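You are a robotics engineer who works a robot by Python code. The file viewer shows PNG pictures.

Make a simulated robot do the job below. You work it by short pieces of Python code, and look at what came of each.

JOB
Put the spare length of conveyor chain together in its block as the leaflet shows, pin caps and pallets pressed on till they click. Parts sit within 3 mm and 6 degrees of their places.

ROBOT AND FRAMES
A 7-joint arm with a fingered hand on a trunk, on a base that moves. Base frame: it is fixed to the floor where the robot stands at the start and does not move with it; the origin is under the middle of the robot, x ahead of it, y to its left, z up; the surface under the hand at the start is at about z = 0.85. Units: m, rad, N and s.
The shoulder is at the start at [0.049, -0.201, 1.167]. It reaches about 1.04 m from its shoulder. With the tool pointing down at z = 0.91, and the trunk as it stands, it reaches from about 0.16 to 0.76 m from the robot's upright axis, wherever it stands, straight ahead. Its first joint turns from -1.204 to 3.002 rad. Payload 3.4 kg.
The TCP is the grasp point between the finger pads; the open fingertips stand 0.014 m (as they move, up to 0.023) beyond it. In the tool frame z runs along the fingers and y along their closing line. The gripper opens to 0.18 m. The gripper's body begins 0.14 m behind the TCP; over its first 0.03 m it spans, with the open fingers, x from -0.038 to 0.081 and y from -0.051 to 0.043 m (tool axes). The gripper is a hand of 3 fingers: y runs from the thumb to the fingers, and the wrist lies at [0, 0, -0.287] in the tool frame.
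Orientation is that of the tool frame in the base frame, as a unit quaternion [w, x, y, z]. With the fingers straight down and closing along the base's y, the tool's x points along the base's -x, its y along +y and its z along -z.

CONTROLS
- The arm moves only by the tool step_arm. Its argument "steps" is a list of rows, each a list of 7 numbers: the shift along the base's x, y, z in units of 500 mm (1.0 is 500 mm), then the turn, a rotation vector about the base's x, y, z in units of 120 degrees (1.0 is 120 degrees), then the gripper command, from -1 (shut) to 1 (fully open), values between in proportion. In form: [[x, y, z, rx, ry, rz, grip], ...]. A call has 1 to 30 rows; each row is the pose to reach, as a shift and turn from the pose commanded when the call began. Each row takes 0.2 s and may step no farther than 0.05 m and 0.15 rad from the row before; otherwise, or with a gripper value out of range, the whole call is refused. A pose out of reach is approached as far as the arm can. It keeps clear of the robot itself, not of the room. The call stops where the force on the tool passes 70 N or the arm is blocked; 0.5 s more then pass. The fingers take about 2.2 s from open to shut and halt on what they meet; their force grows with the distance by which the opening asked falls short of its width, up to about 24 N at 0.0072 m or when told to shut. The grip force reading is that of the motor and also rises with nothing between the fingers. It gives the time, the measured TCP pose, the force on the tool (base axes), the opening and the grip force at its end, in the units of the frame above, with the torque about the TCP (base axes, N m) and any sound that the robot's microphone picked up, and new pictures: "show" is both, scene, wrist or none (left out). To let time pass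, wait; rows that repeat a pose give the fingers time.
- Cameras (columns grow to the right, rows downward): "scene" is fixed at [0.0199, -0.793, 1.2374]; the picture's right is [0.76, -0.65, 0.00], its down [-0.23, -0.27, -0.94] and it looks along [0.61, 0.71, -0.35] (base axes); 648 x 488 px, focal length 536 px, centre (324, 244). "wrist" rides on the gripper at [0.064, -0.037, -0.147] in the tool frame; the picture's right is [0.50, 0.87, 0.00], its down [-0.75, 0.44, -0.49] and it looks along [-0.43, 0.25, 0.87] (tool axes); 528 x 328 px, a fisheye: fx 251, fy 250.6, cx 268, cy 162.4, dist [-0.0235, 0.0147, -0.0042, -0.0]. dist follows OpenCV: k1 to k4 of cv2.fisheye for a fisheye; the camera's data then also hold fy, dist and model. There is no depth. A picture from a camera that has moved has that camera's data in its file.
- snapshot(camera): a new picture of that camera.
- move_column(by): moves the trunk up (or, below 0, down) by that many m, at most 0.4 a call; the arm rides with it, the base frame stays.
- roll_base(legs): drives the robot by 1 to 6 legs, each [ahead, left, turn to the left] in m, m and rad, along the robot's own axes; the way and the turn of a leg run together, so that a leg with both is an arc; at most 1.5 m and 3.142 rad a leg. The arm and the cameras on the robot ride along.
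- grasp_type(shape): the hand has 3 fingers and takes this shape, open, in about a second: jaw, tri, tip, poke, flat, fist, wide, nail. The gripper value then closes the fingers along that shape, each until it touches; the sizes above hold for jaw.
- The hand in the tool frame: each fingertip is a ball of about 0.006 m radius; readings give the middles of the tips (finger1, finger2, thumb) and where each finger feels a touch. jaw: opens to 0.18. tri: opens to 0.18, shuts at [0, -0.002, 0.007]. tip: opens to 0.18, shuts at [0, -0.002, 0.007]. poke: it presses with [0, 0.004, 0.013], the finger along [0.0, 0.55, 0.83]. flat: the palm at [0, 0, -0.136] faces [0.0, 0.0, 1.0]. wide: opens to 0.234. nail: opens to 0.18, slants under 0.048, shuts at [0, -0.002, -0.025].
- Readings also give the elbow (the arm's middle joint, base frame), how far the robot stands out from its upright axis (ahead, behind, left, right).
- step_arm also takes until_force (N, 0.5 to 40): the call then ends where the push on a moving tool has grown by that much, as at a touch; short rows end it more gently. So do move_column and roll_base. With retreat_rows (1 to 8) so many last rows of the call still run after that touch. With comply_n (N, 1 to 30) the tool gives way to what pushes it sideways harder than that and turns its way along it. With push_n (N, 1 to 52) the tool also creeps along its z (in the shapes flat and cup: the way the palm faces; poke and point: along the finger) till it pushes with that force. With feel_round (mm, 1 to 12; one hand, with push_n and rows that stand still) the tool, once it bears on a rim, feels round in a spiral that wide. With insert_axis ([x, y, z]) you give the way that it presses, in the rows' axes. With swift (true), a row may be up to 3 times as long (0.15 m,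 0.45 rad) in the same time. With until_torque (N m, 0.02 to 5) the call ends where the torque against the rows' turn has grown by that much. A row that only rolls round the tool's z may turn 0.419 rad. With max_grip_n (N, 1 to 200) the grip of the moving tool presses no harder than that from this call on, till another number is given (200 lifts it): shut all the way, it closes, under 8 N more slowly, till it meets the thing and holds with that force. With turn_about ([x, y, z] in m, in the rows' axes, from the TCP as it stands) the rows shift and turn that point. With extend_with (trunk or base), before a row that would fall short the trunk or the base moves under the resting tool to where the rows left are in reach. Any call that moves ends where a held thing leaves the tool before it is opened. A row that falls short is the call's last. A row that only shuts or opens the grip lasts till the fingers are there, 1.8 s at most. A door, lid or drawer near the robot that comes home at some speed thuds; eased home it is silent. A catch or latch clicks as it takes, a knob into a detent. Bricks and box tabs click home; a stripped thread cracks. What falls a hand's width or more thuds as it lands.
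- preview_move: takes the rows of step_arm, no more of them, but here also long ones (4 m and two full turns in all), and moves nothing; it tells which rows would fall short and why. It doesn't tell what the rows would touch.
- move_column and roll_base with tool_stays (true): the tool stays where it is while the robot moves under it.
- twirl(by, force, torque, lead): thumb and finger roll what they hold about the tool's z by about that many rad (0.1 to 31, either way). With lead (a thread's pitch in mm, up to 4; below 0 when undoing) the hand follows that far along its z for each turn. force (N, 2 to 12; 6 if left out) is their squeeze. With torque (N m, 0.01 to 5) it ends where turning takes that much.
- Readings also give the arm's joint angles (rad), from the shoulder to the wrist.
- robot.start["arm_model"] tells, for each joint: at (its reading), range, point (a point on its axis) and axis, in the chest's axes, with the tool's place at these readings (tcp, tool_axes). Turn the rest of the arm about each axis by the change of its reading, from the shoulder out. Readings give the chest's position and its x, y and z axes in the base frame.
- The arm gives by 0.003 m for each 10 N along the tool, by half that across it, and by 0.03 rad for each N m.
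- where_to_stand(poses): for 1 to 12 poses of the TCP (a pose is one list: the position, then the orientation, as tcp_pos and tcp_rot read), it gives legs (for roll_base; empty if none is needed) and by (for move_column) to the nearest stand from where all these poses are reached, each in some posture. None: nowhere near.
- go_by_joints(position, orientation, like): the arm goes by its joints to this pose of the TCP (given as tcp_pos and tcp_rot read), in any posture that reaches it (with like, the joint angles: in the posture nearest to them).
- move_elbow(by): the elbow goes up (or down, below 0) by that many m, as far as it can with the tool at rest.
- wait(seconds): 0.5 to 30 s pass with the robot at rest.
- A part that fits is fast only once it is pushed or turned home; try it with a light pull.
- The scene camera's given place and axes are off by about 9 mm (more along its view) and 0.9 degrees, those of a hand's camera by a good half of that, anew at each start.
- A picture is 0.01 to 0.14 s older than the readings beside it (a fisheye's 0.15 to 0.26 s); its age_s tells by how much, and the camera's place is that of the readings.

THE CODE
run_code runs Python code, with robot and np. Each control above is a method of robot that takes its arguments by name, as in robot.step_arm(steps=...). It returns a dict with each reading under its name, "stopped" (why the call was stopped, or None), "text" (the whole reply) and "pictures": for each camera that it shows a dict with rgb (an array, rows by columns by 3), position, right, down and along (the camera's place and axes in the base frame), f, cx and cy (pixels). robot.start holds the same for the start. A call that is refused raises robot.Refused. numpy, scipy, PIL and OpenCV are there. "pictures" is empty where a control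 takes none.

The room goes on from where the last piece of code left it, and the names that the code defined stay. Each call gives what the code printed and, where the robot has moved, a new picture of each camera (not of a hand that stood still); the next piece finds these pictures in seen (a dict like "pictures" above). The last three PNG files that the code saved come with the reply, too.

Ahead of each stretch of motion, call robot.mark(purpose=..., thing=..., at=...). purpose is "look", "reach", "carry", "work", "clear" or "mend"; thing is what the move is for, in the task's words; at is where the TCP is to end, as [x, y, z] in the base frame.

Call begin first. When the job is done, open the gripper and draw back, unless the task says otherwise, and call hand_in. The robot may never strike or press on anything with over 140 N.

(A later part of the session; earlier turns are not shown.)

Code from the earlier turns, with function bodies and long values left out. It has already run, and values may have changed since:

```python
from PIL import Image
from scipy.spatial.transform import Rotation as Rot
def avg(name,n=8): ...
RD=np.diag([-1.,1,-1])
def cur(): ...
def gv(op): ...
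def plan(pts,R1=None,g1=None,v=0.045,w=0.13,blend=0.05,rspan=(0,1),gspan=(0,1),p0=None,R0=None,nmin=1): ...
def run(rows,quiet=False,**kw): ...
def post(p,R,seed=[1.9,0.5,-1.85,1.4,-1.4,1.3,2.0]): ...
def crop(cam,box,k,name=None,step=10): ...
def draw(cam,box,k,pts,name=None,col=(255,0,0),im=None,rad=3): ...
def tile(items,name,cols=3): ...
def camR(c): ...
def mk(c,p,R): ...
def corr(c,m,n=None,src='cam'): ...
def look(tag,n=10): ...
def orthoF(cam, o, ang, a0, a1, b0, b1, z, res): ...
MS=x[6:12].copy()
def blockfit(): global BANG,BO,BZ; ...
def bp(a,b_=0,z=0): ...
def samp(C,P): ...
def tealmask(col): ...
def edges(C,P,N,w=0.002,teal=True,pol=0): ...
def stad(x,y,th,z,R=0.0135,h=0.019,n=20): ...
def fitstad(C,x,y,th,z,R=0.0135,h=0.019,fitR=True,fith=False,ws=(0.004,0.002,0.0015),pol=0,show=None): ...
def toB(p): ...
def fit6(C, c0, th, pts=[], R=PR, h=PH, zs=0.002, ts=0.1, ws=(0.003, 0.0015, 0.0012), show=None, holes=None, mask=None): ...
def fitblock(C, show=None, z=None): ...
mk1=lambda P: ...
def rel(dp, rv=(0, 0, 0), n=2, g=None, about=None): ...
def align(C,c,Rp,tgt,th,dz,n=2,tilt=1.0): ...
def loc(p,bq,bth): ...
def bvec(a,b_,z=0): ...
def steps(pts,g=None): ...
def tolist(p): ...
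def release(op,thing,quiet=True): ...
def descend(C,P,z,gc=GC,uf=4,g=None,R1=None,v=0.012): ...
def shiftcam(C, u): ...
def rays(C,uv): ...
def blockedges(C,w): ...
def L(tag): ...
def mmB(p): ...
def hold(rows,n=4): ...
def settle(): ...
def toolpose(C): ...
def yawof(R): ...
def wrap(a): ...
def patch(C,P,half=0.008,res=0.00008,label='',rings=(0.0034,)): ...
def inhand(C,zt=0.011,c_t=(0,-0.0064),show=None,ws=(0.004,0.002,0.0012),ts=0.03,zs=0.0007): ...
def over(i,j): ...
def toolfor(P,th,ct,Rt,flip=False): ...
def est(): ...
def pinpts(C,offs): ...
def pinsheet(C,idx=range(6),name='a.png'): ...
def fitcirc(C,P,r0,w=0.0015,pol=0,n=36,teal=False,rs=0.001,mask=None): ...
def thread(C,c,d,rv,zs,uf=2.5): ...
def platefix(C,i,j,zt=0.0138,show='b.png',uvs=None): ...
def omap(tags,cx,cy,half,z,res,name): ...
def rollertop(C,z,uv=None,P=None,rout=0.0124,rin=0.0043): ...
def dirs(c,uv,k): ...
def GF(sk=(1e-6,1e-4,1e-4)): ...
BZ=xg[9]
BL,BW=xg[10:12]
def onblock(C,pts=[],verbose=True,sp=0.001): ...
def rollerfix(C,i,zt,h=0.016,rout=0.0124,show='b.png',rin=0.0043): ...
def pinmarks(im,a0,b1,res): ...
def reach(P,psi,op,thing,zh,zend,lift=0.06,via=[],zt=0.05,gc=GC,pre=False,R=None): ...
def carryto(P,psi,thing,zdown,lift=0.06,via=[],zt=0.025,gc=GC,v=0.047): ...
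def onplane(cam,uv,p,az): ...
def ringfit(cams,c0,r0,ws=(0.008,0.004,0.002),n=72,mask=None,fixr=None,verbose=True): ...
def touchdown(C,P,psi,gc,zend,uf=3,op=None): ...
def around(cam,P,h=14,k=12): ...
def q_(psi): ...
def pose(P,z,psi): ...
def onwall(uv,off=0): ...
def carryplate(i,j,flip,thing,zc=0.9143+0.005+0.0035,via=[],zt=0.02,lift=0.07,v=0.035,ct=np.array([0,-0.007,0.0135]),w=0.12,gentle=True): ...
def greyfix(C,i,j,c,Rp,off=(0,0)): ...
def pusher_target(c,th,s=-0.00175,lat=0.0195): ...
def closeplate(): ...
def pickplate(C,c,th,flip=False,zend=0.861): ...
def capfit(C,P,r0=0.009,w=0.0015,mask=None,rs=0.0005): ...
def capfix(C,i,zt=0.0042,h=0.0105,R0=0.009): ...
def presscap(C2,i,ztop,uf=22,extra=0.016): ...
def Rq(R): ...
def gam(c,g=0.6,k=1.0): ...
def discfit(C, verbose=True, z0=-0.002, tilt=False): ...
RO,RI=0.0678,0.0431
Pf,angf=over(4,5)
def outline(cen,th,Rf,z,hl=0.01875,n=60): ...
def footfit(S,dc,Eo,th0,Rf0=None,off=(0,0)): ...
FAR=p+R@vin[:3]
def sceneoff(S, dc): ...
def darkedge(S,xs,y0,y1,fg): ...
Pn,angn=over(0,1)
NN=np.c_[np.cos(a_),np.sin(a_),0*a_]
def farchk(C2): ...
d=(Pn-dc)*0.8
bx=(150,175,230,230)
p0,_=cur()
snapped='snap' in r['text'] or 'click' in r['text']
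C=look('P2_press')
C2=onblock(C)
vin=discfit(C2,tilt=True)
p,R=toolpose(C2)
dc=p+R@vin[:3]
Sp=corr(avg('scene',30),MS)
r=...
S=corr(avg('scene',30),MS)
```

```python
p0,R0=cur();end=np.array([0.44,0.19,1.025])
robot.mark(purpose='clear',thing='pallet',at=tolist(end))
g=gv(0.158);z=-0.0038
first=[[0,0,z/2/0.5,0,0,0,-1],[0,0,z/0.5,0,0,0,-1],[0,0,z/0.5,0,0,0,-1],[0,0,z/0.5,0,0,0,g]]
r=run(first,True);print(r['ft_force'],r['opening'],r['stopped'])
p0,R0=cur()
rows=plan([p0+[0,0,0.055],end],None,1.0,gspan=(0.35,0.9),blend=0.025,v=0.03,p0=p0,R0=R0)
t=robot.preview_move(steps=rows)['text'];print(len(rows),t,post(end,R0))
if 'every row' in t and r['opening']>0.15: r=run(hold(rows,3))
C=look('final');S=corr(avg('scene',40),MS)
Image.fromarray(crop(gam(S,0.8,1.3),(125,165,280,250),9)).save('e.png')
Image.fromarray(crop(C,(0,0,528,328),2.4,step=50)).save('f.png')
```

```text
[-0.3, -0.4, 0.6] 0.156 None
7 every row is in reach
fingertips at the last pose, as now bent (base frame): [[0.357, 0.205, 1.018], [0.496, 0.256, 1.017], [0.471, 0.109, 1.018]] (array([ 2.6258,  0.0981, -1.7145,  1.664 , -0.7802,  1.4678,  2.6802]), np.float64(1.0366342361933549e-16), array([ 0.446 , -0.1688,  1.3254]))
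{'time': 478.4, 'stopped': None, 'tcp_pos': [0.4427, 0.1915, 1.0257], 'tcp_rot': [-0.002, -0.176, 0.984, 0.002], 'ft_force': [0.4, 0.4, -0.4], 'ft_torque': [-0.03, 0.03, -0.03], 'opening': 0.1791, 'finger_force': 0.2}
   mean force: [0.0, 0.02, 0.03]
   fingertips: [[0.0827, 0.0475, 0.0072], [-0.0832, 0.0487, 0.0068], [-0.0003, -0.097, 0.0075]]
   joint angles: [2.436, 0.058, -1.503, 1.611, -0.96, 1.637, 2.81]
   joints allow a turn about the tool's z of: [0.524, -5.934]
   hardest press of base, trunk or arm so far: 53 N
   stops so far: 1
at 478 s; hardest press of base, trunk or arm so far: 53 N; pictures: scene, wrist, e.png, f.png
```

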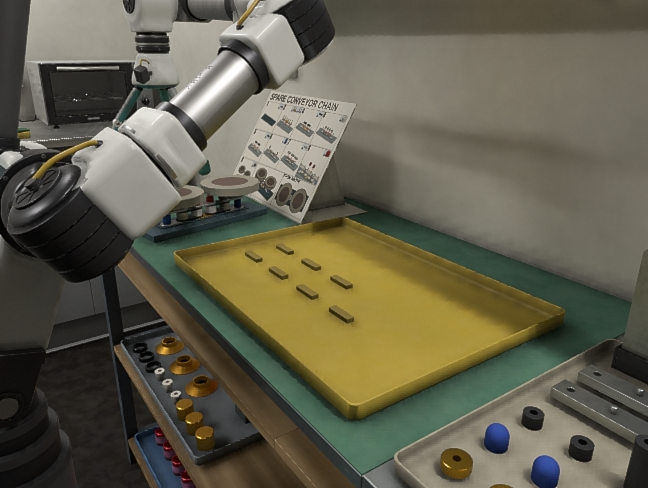

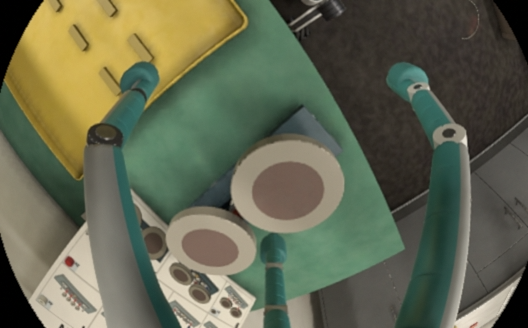

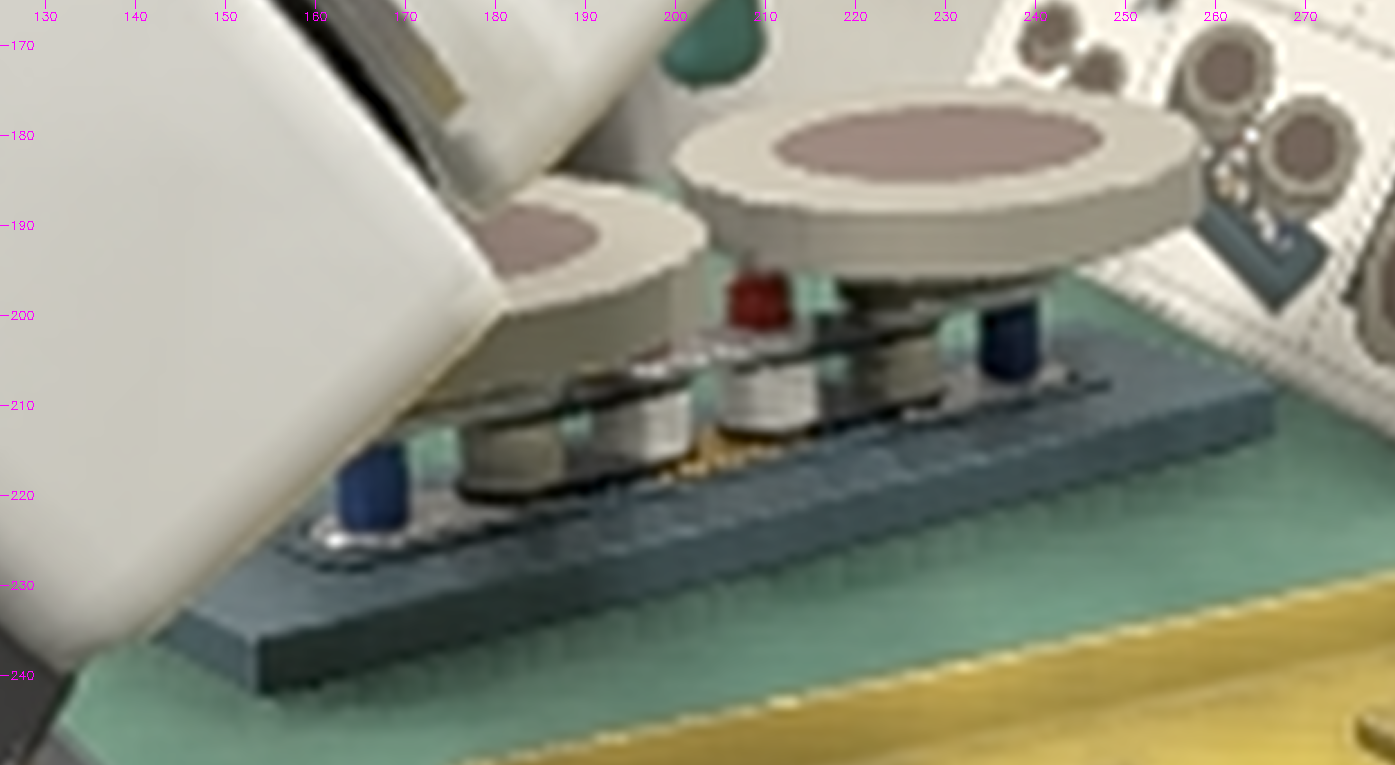

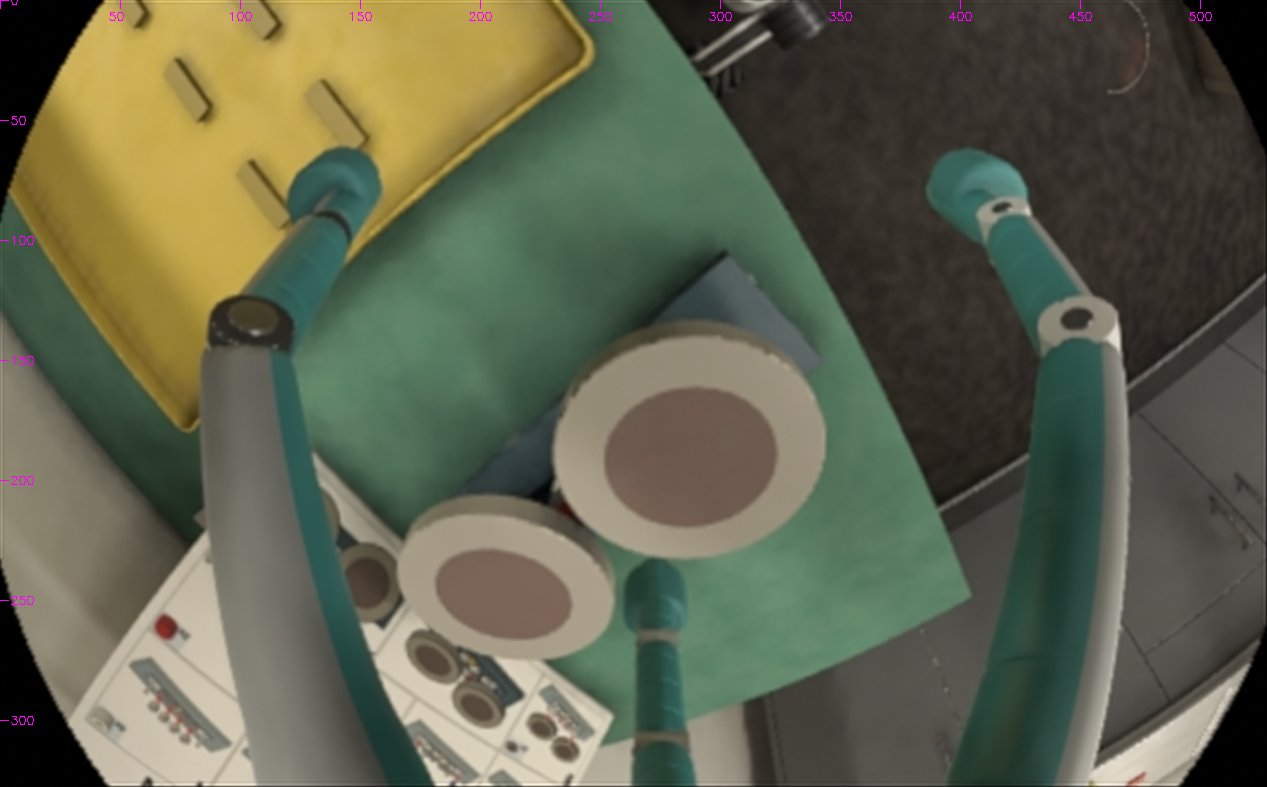

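```python
C2=onblock(C)
for nm,P in (('near',Pn),('far',Pf)):
    for z in (0.9376,0.939):
        o=fitcirc(C2,P+[0,0,z],RI,w=0.003,n=90,rs=0.01);print(nm,z,mmB(o[0]),'R',round(o[1]*1e3,2),o[2:])
pts=np.r_[bp(-0.075,0,0.938)+RO*NN,bp(0.075,0,0.938)+RO*NN,bp(-0.075,0,0.938)+RI*NN,bp(0.075,0,0.938)+RI*NN,[bp(a,b,BZ) for a in np.linspace(-BL,BL,40) for b in (-BW,BW)],[bp(a,b,BZ) for a in (-BL,BL) for b in np.linspace(-BW,BW,12)]]
draw(C2,(150,95,360,285),5.5,pts,'f.png',rad=1,col=(255,0,0))
bx=(150,170,265,232)
draw(gam(S,0.8,1.3),bx,12,np.r_[bp(-0.075,0,0.938)+RO*NN,bp(0.075,0,0.938)+RO*NN,bp(-0.075,0,0.938)+RI*NN,bp(0.075,0,0.938)+RI*NN],'e.png',rad=1)
st=robot.start['pictures']['scene']['rgb']
Image.fromarray(np.concatenate([st,S['rgb']],1)).save('g.png')
```

```text
cam shift mm [0.66 0.06 0.52] deg [ 0.01  0.   -0.  ] edges [(5, -0.32), (25, -0.04), (0, 0), (40, -0.18)] pts []
near 0.9376 [-73.36   2.2 ] R 43.02 (90, np.float64(0.1385299839838476))
near 0.939 [-73.96   1.36] R 42.77 (90, np.float64(0.13770884471239406))
far 0.9376 [78.07  1.05] R 42.76 (90, np.float64(0.16503185499034193))
far 0.939 [76.58  0.22] R 42.52 (90, np.float64(0.1640217501075042))
at 478 s; hardest press of base, trunk or arm so far: 53 N; pictures: f.png, e.png, g.png
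```

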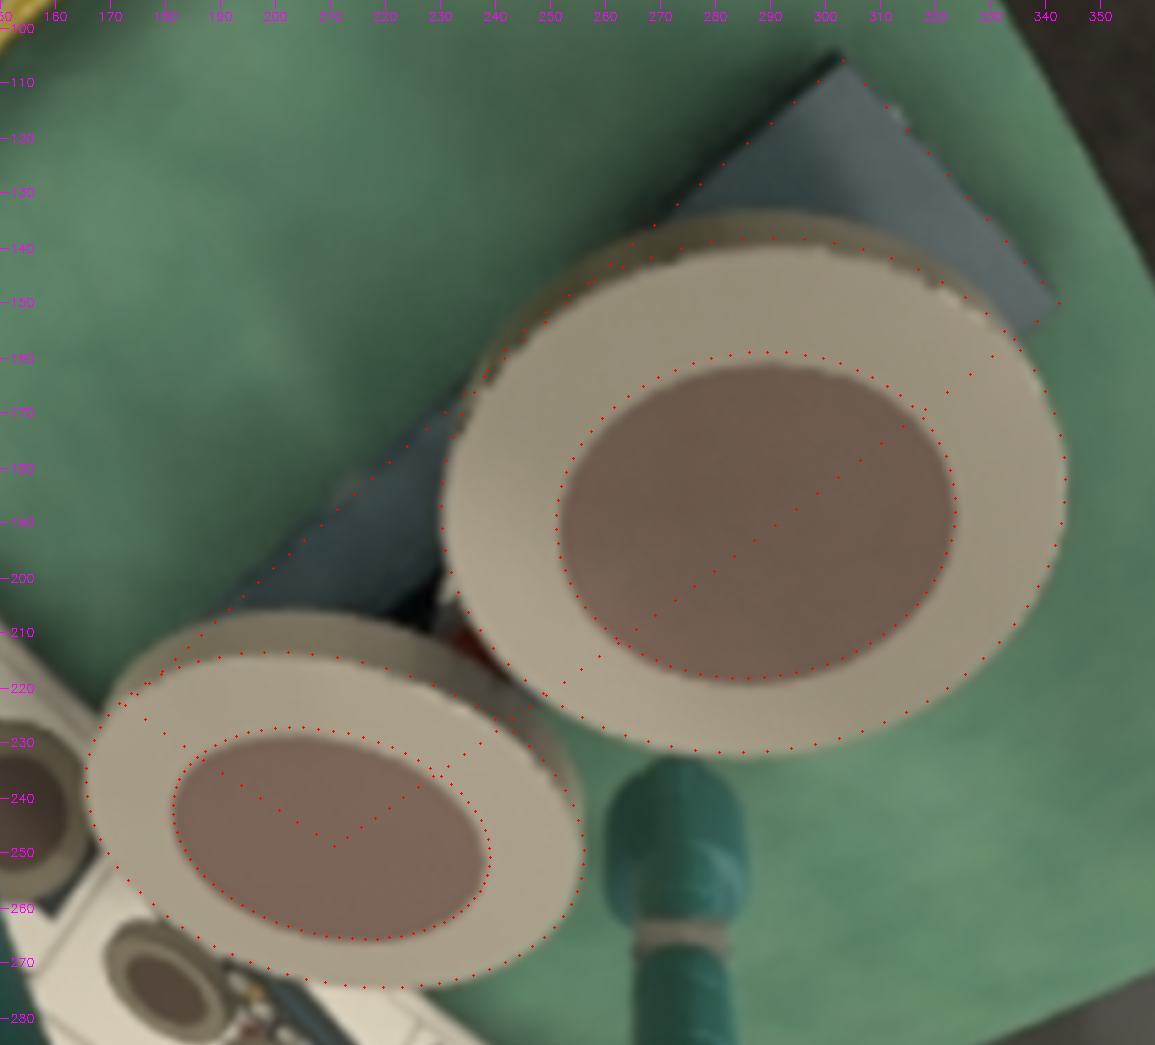

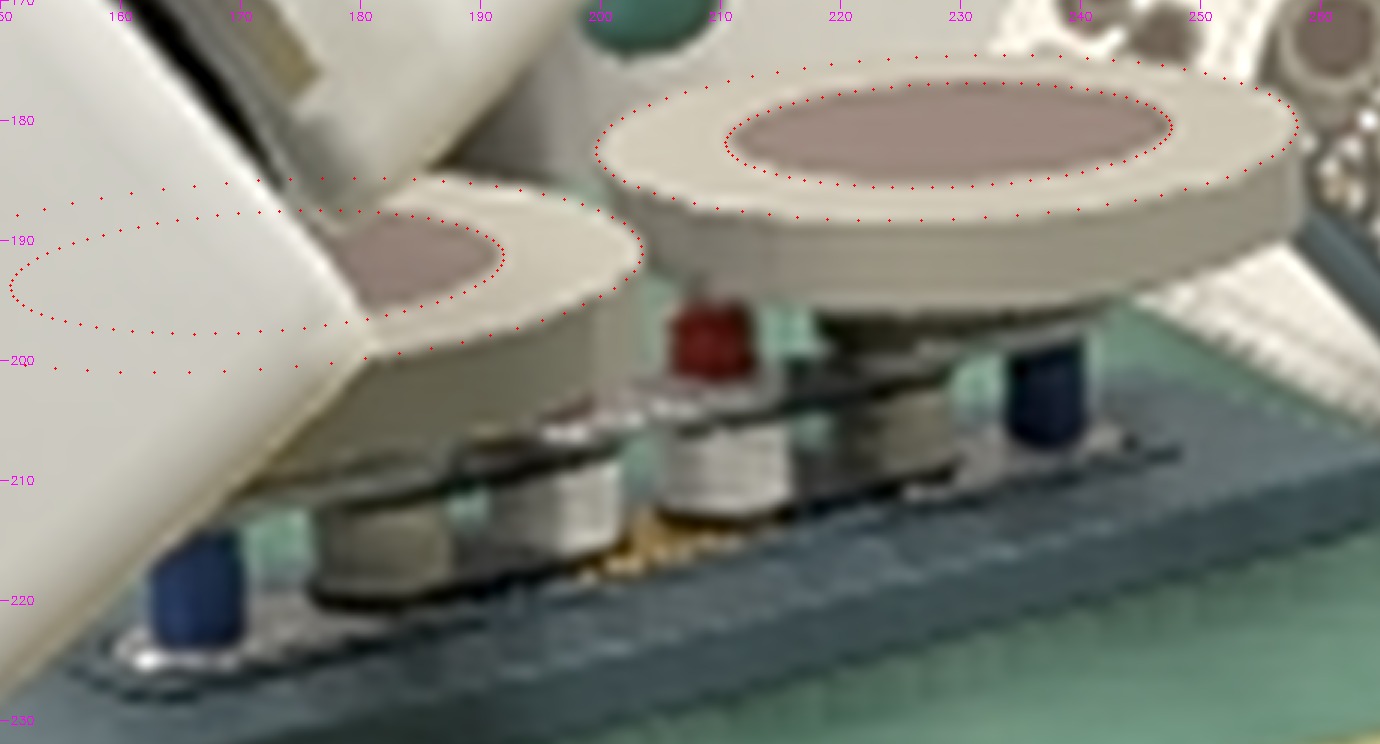

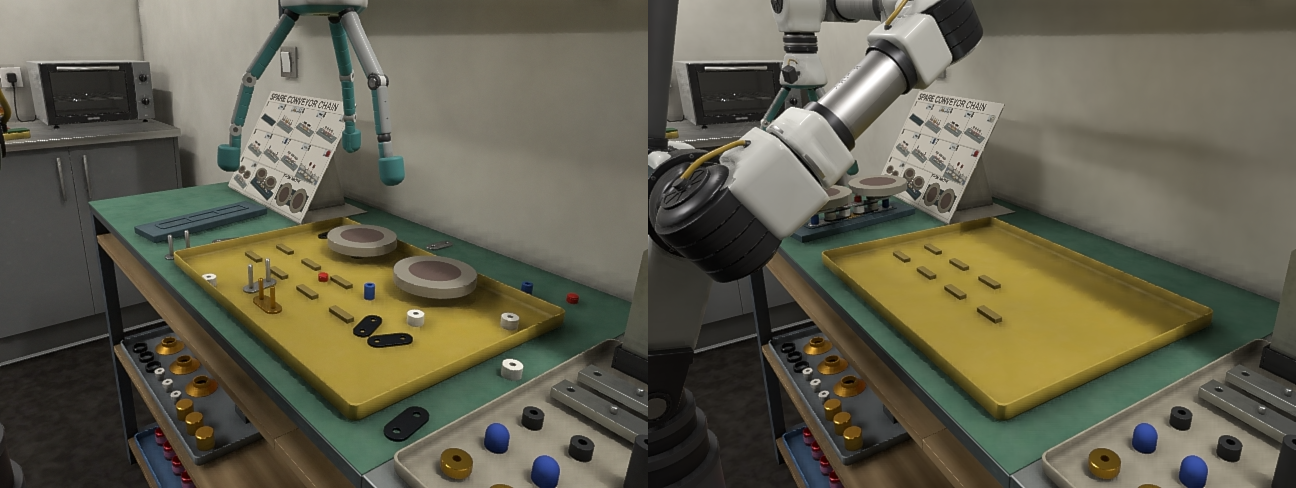

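Request:
hand_in()

```text
Handed in.
```

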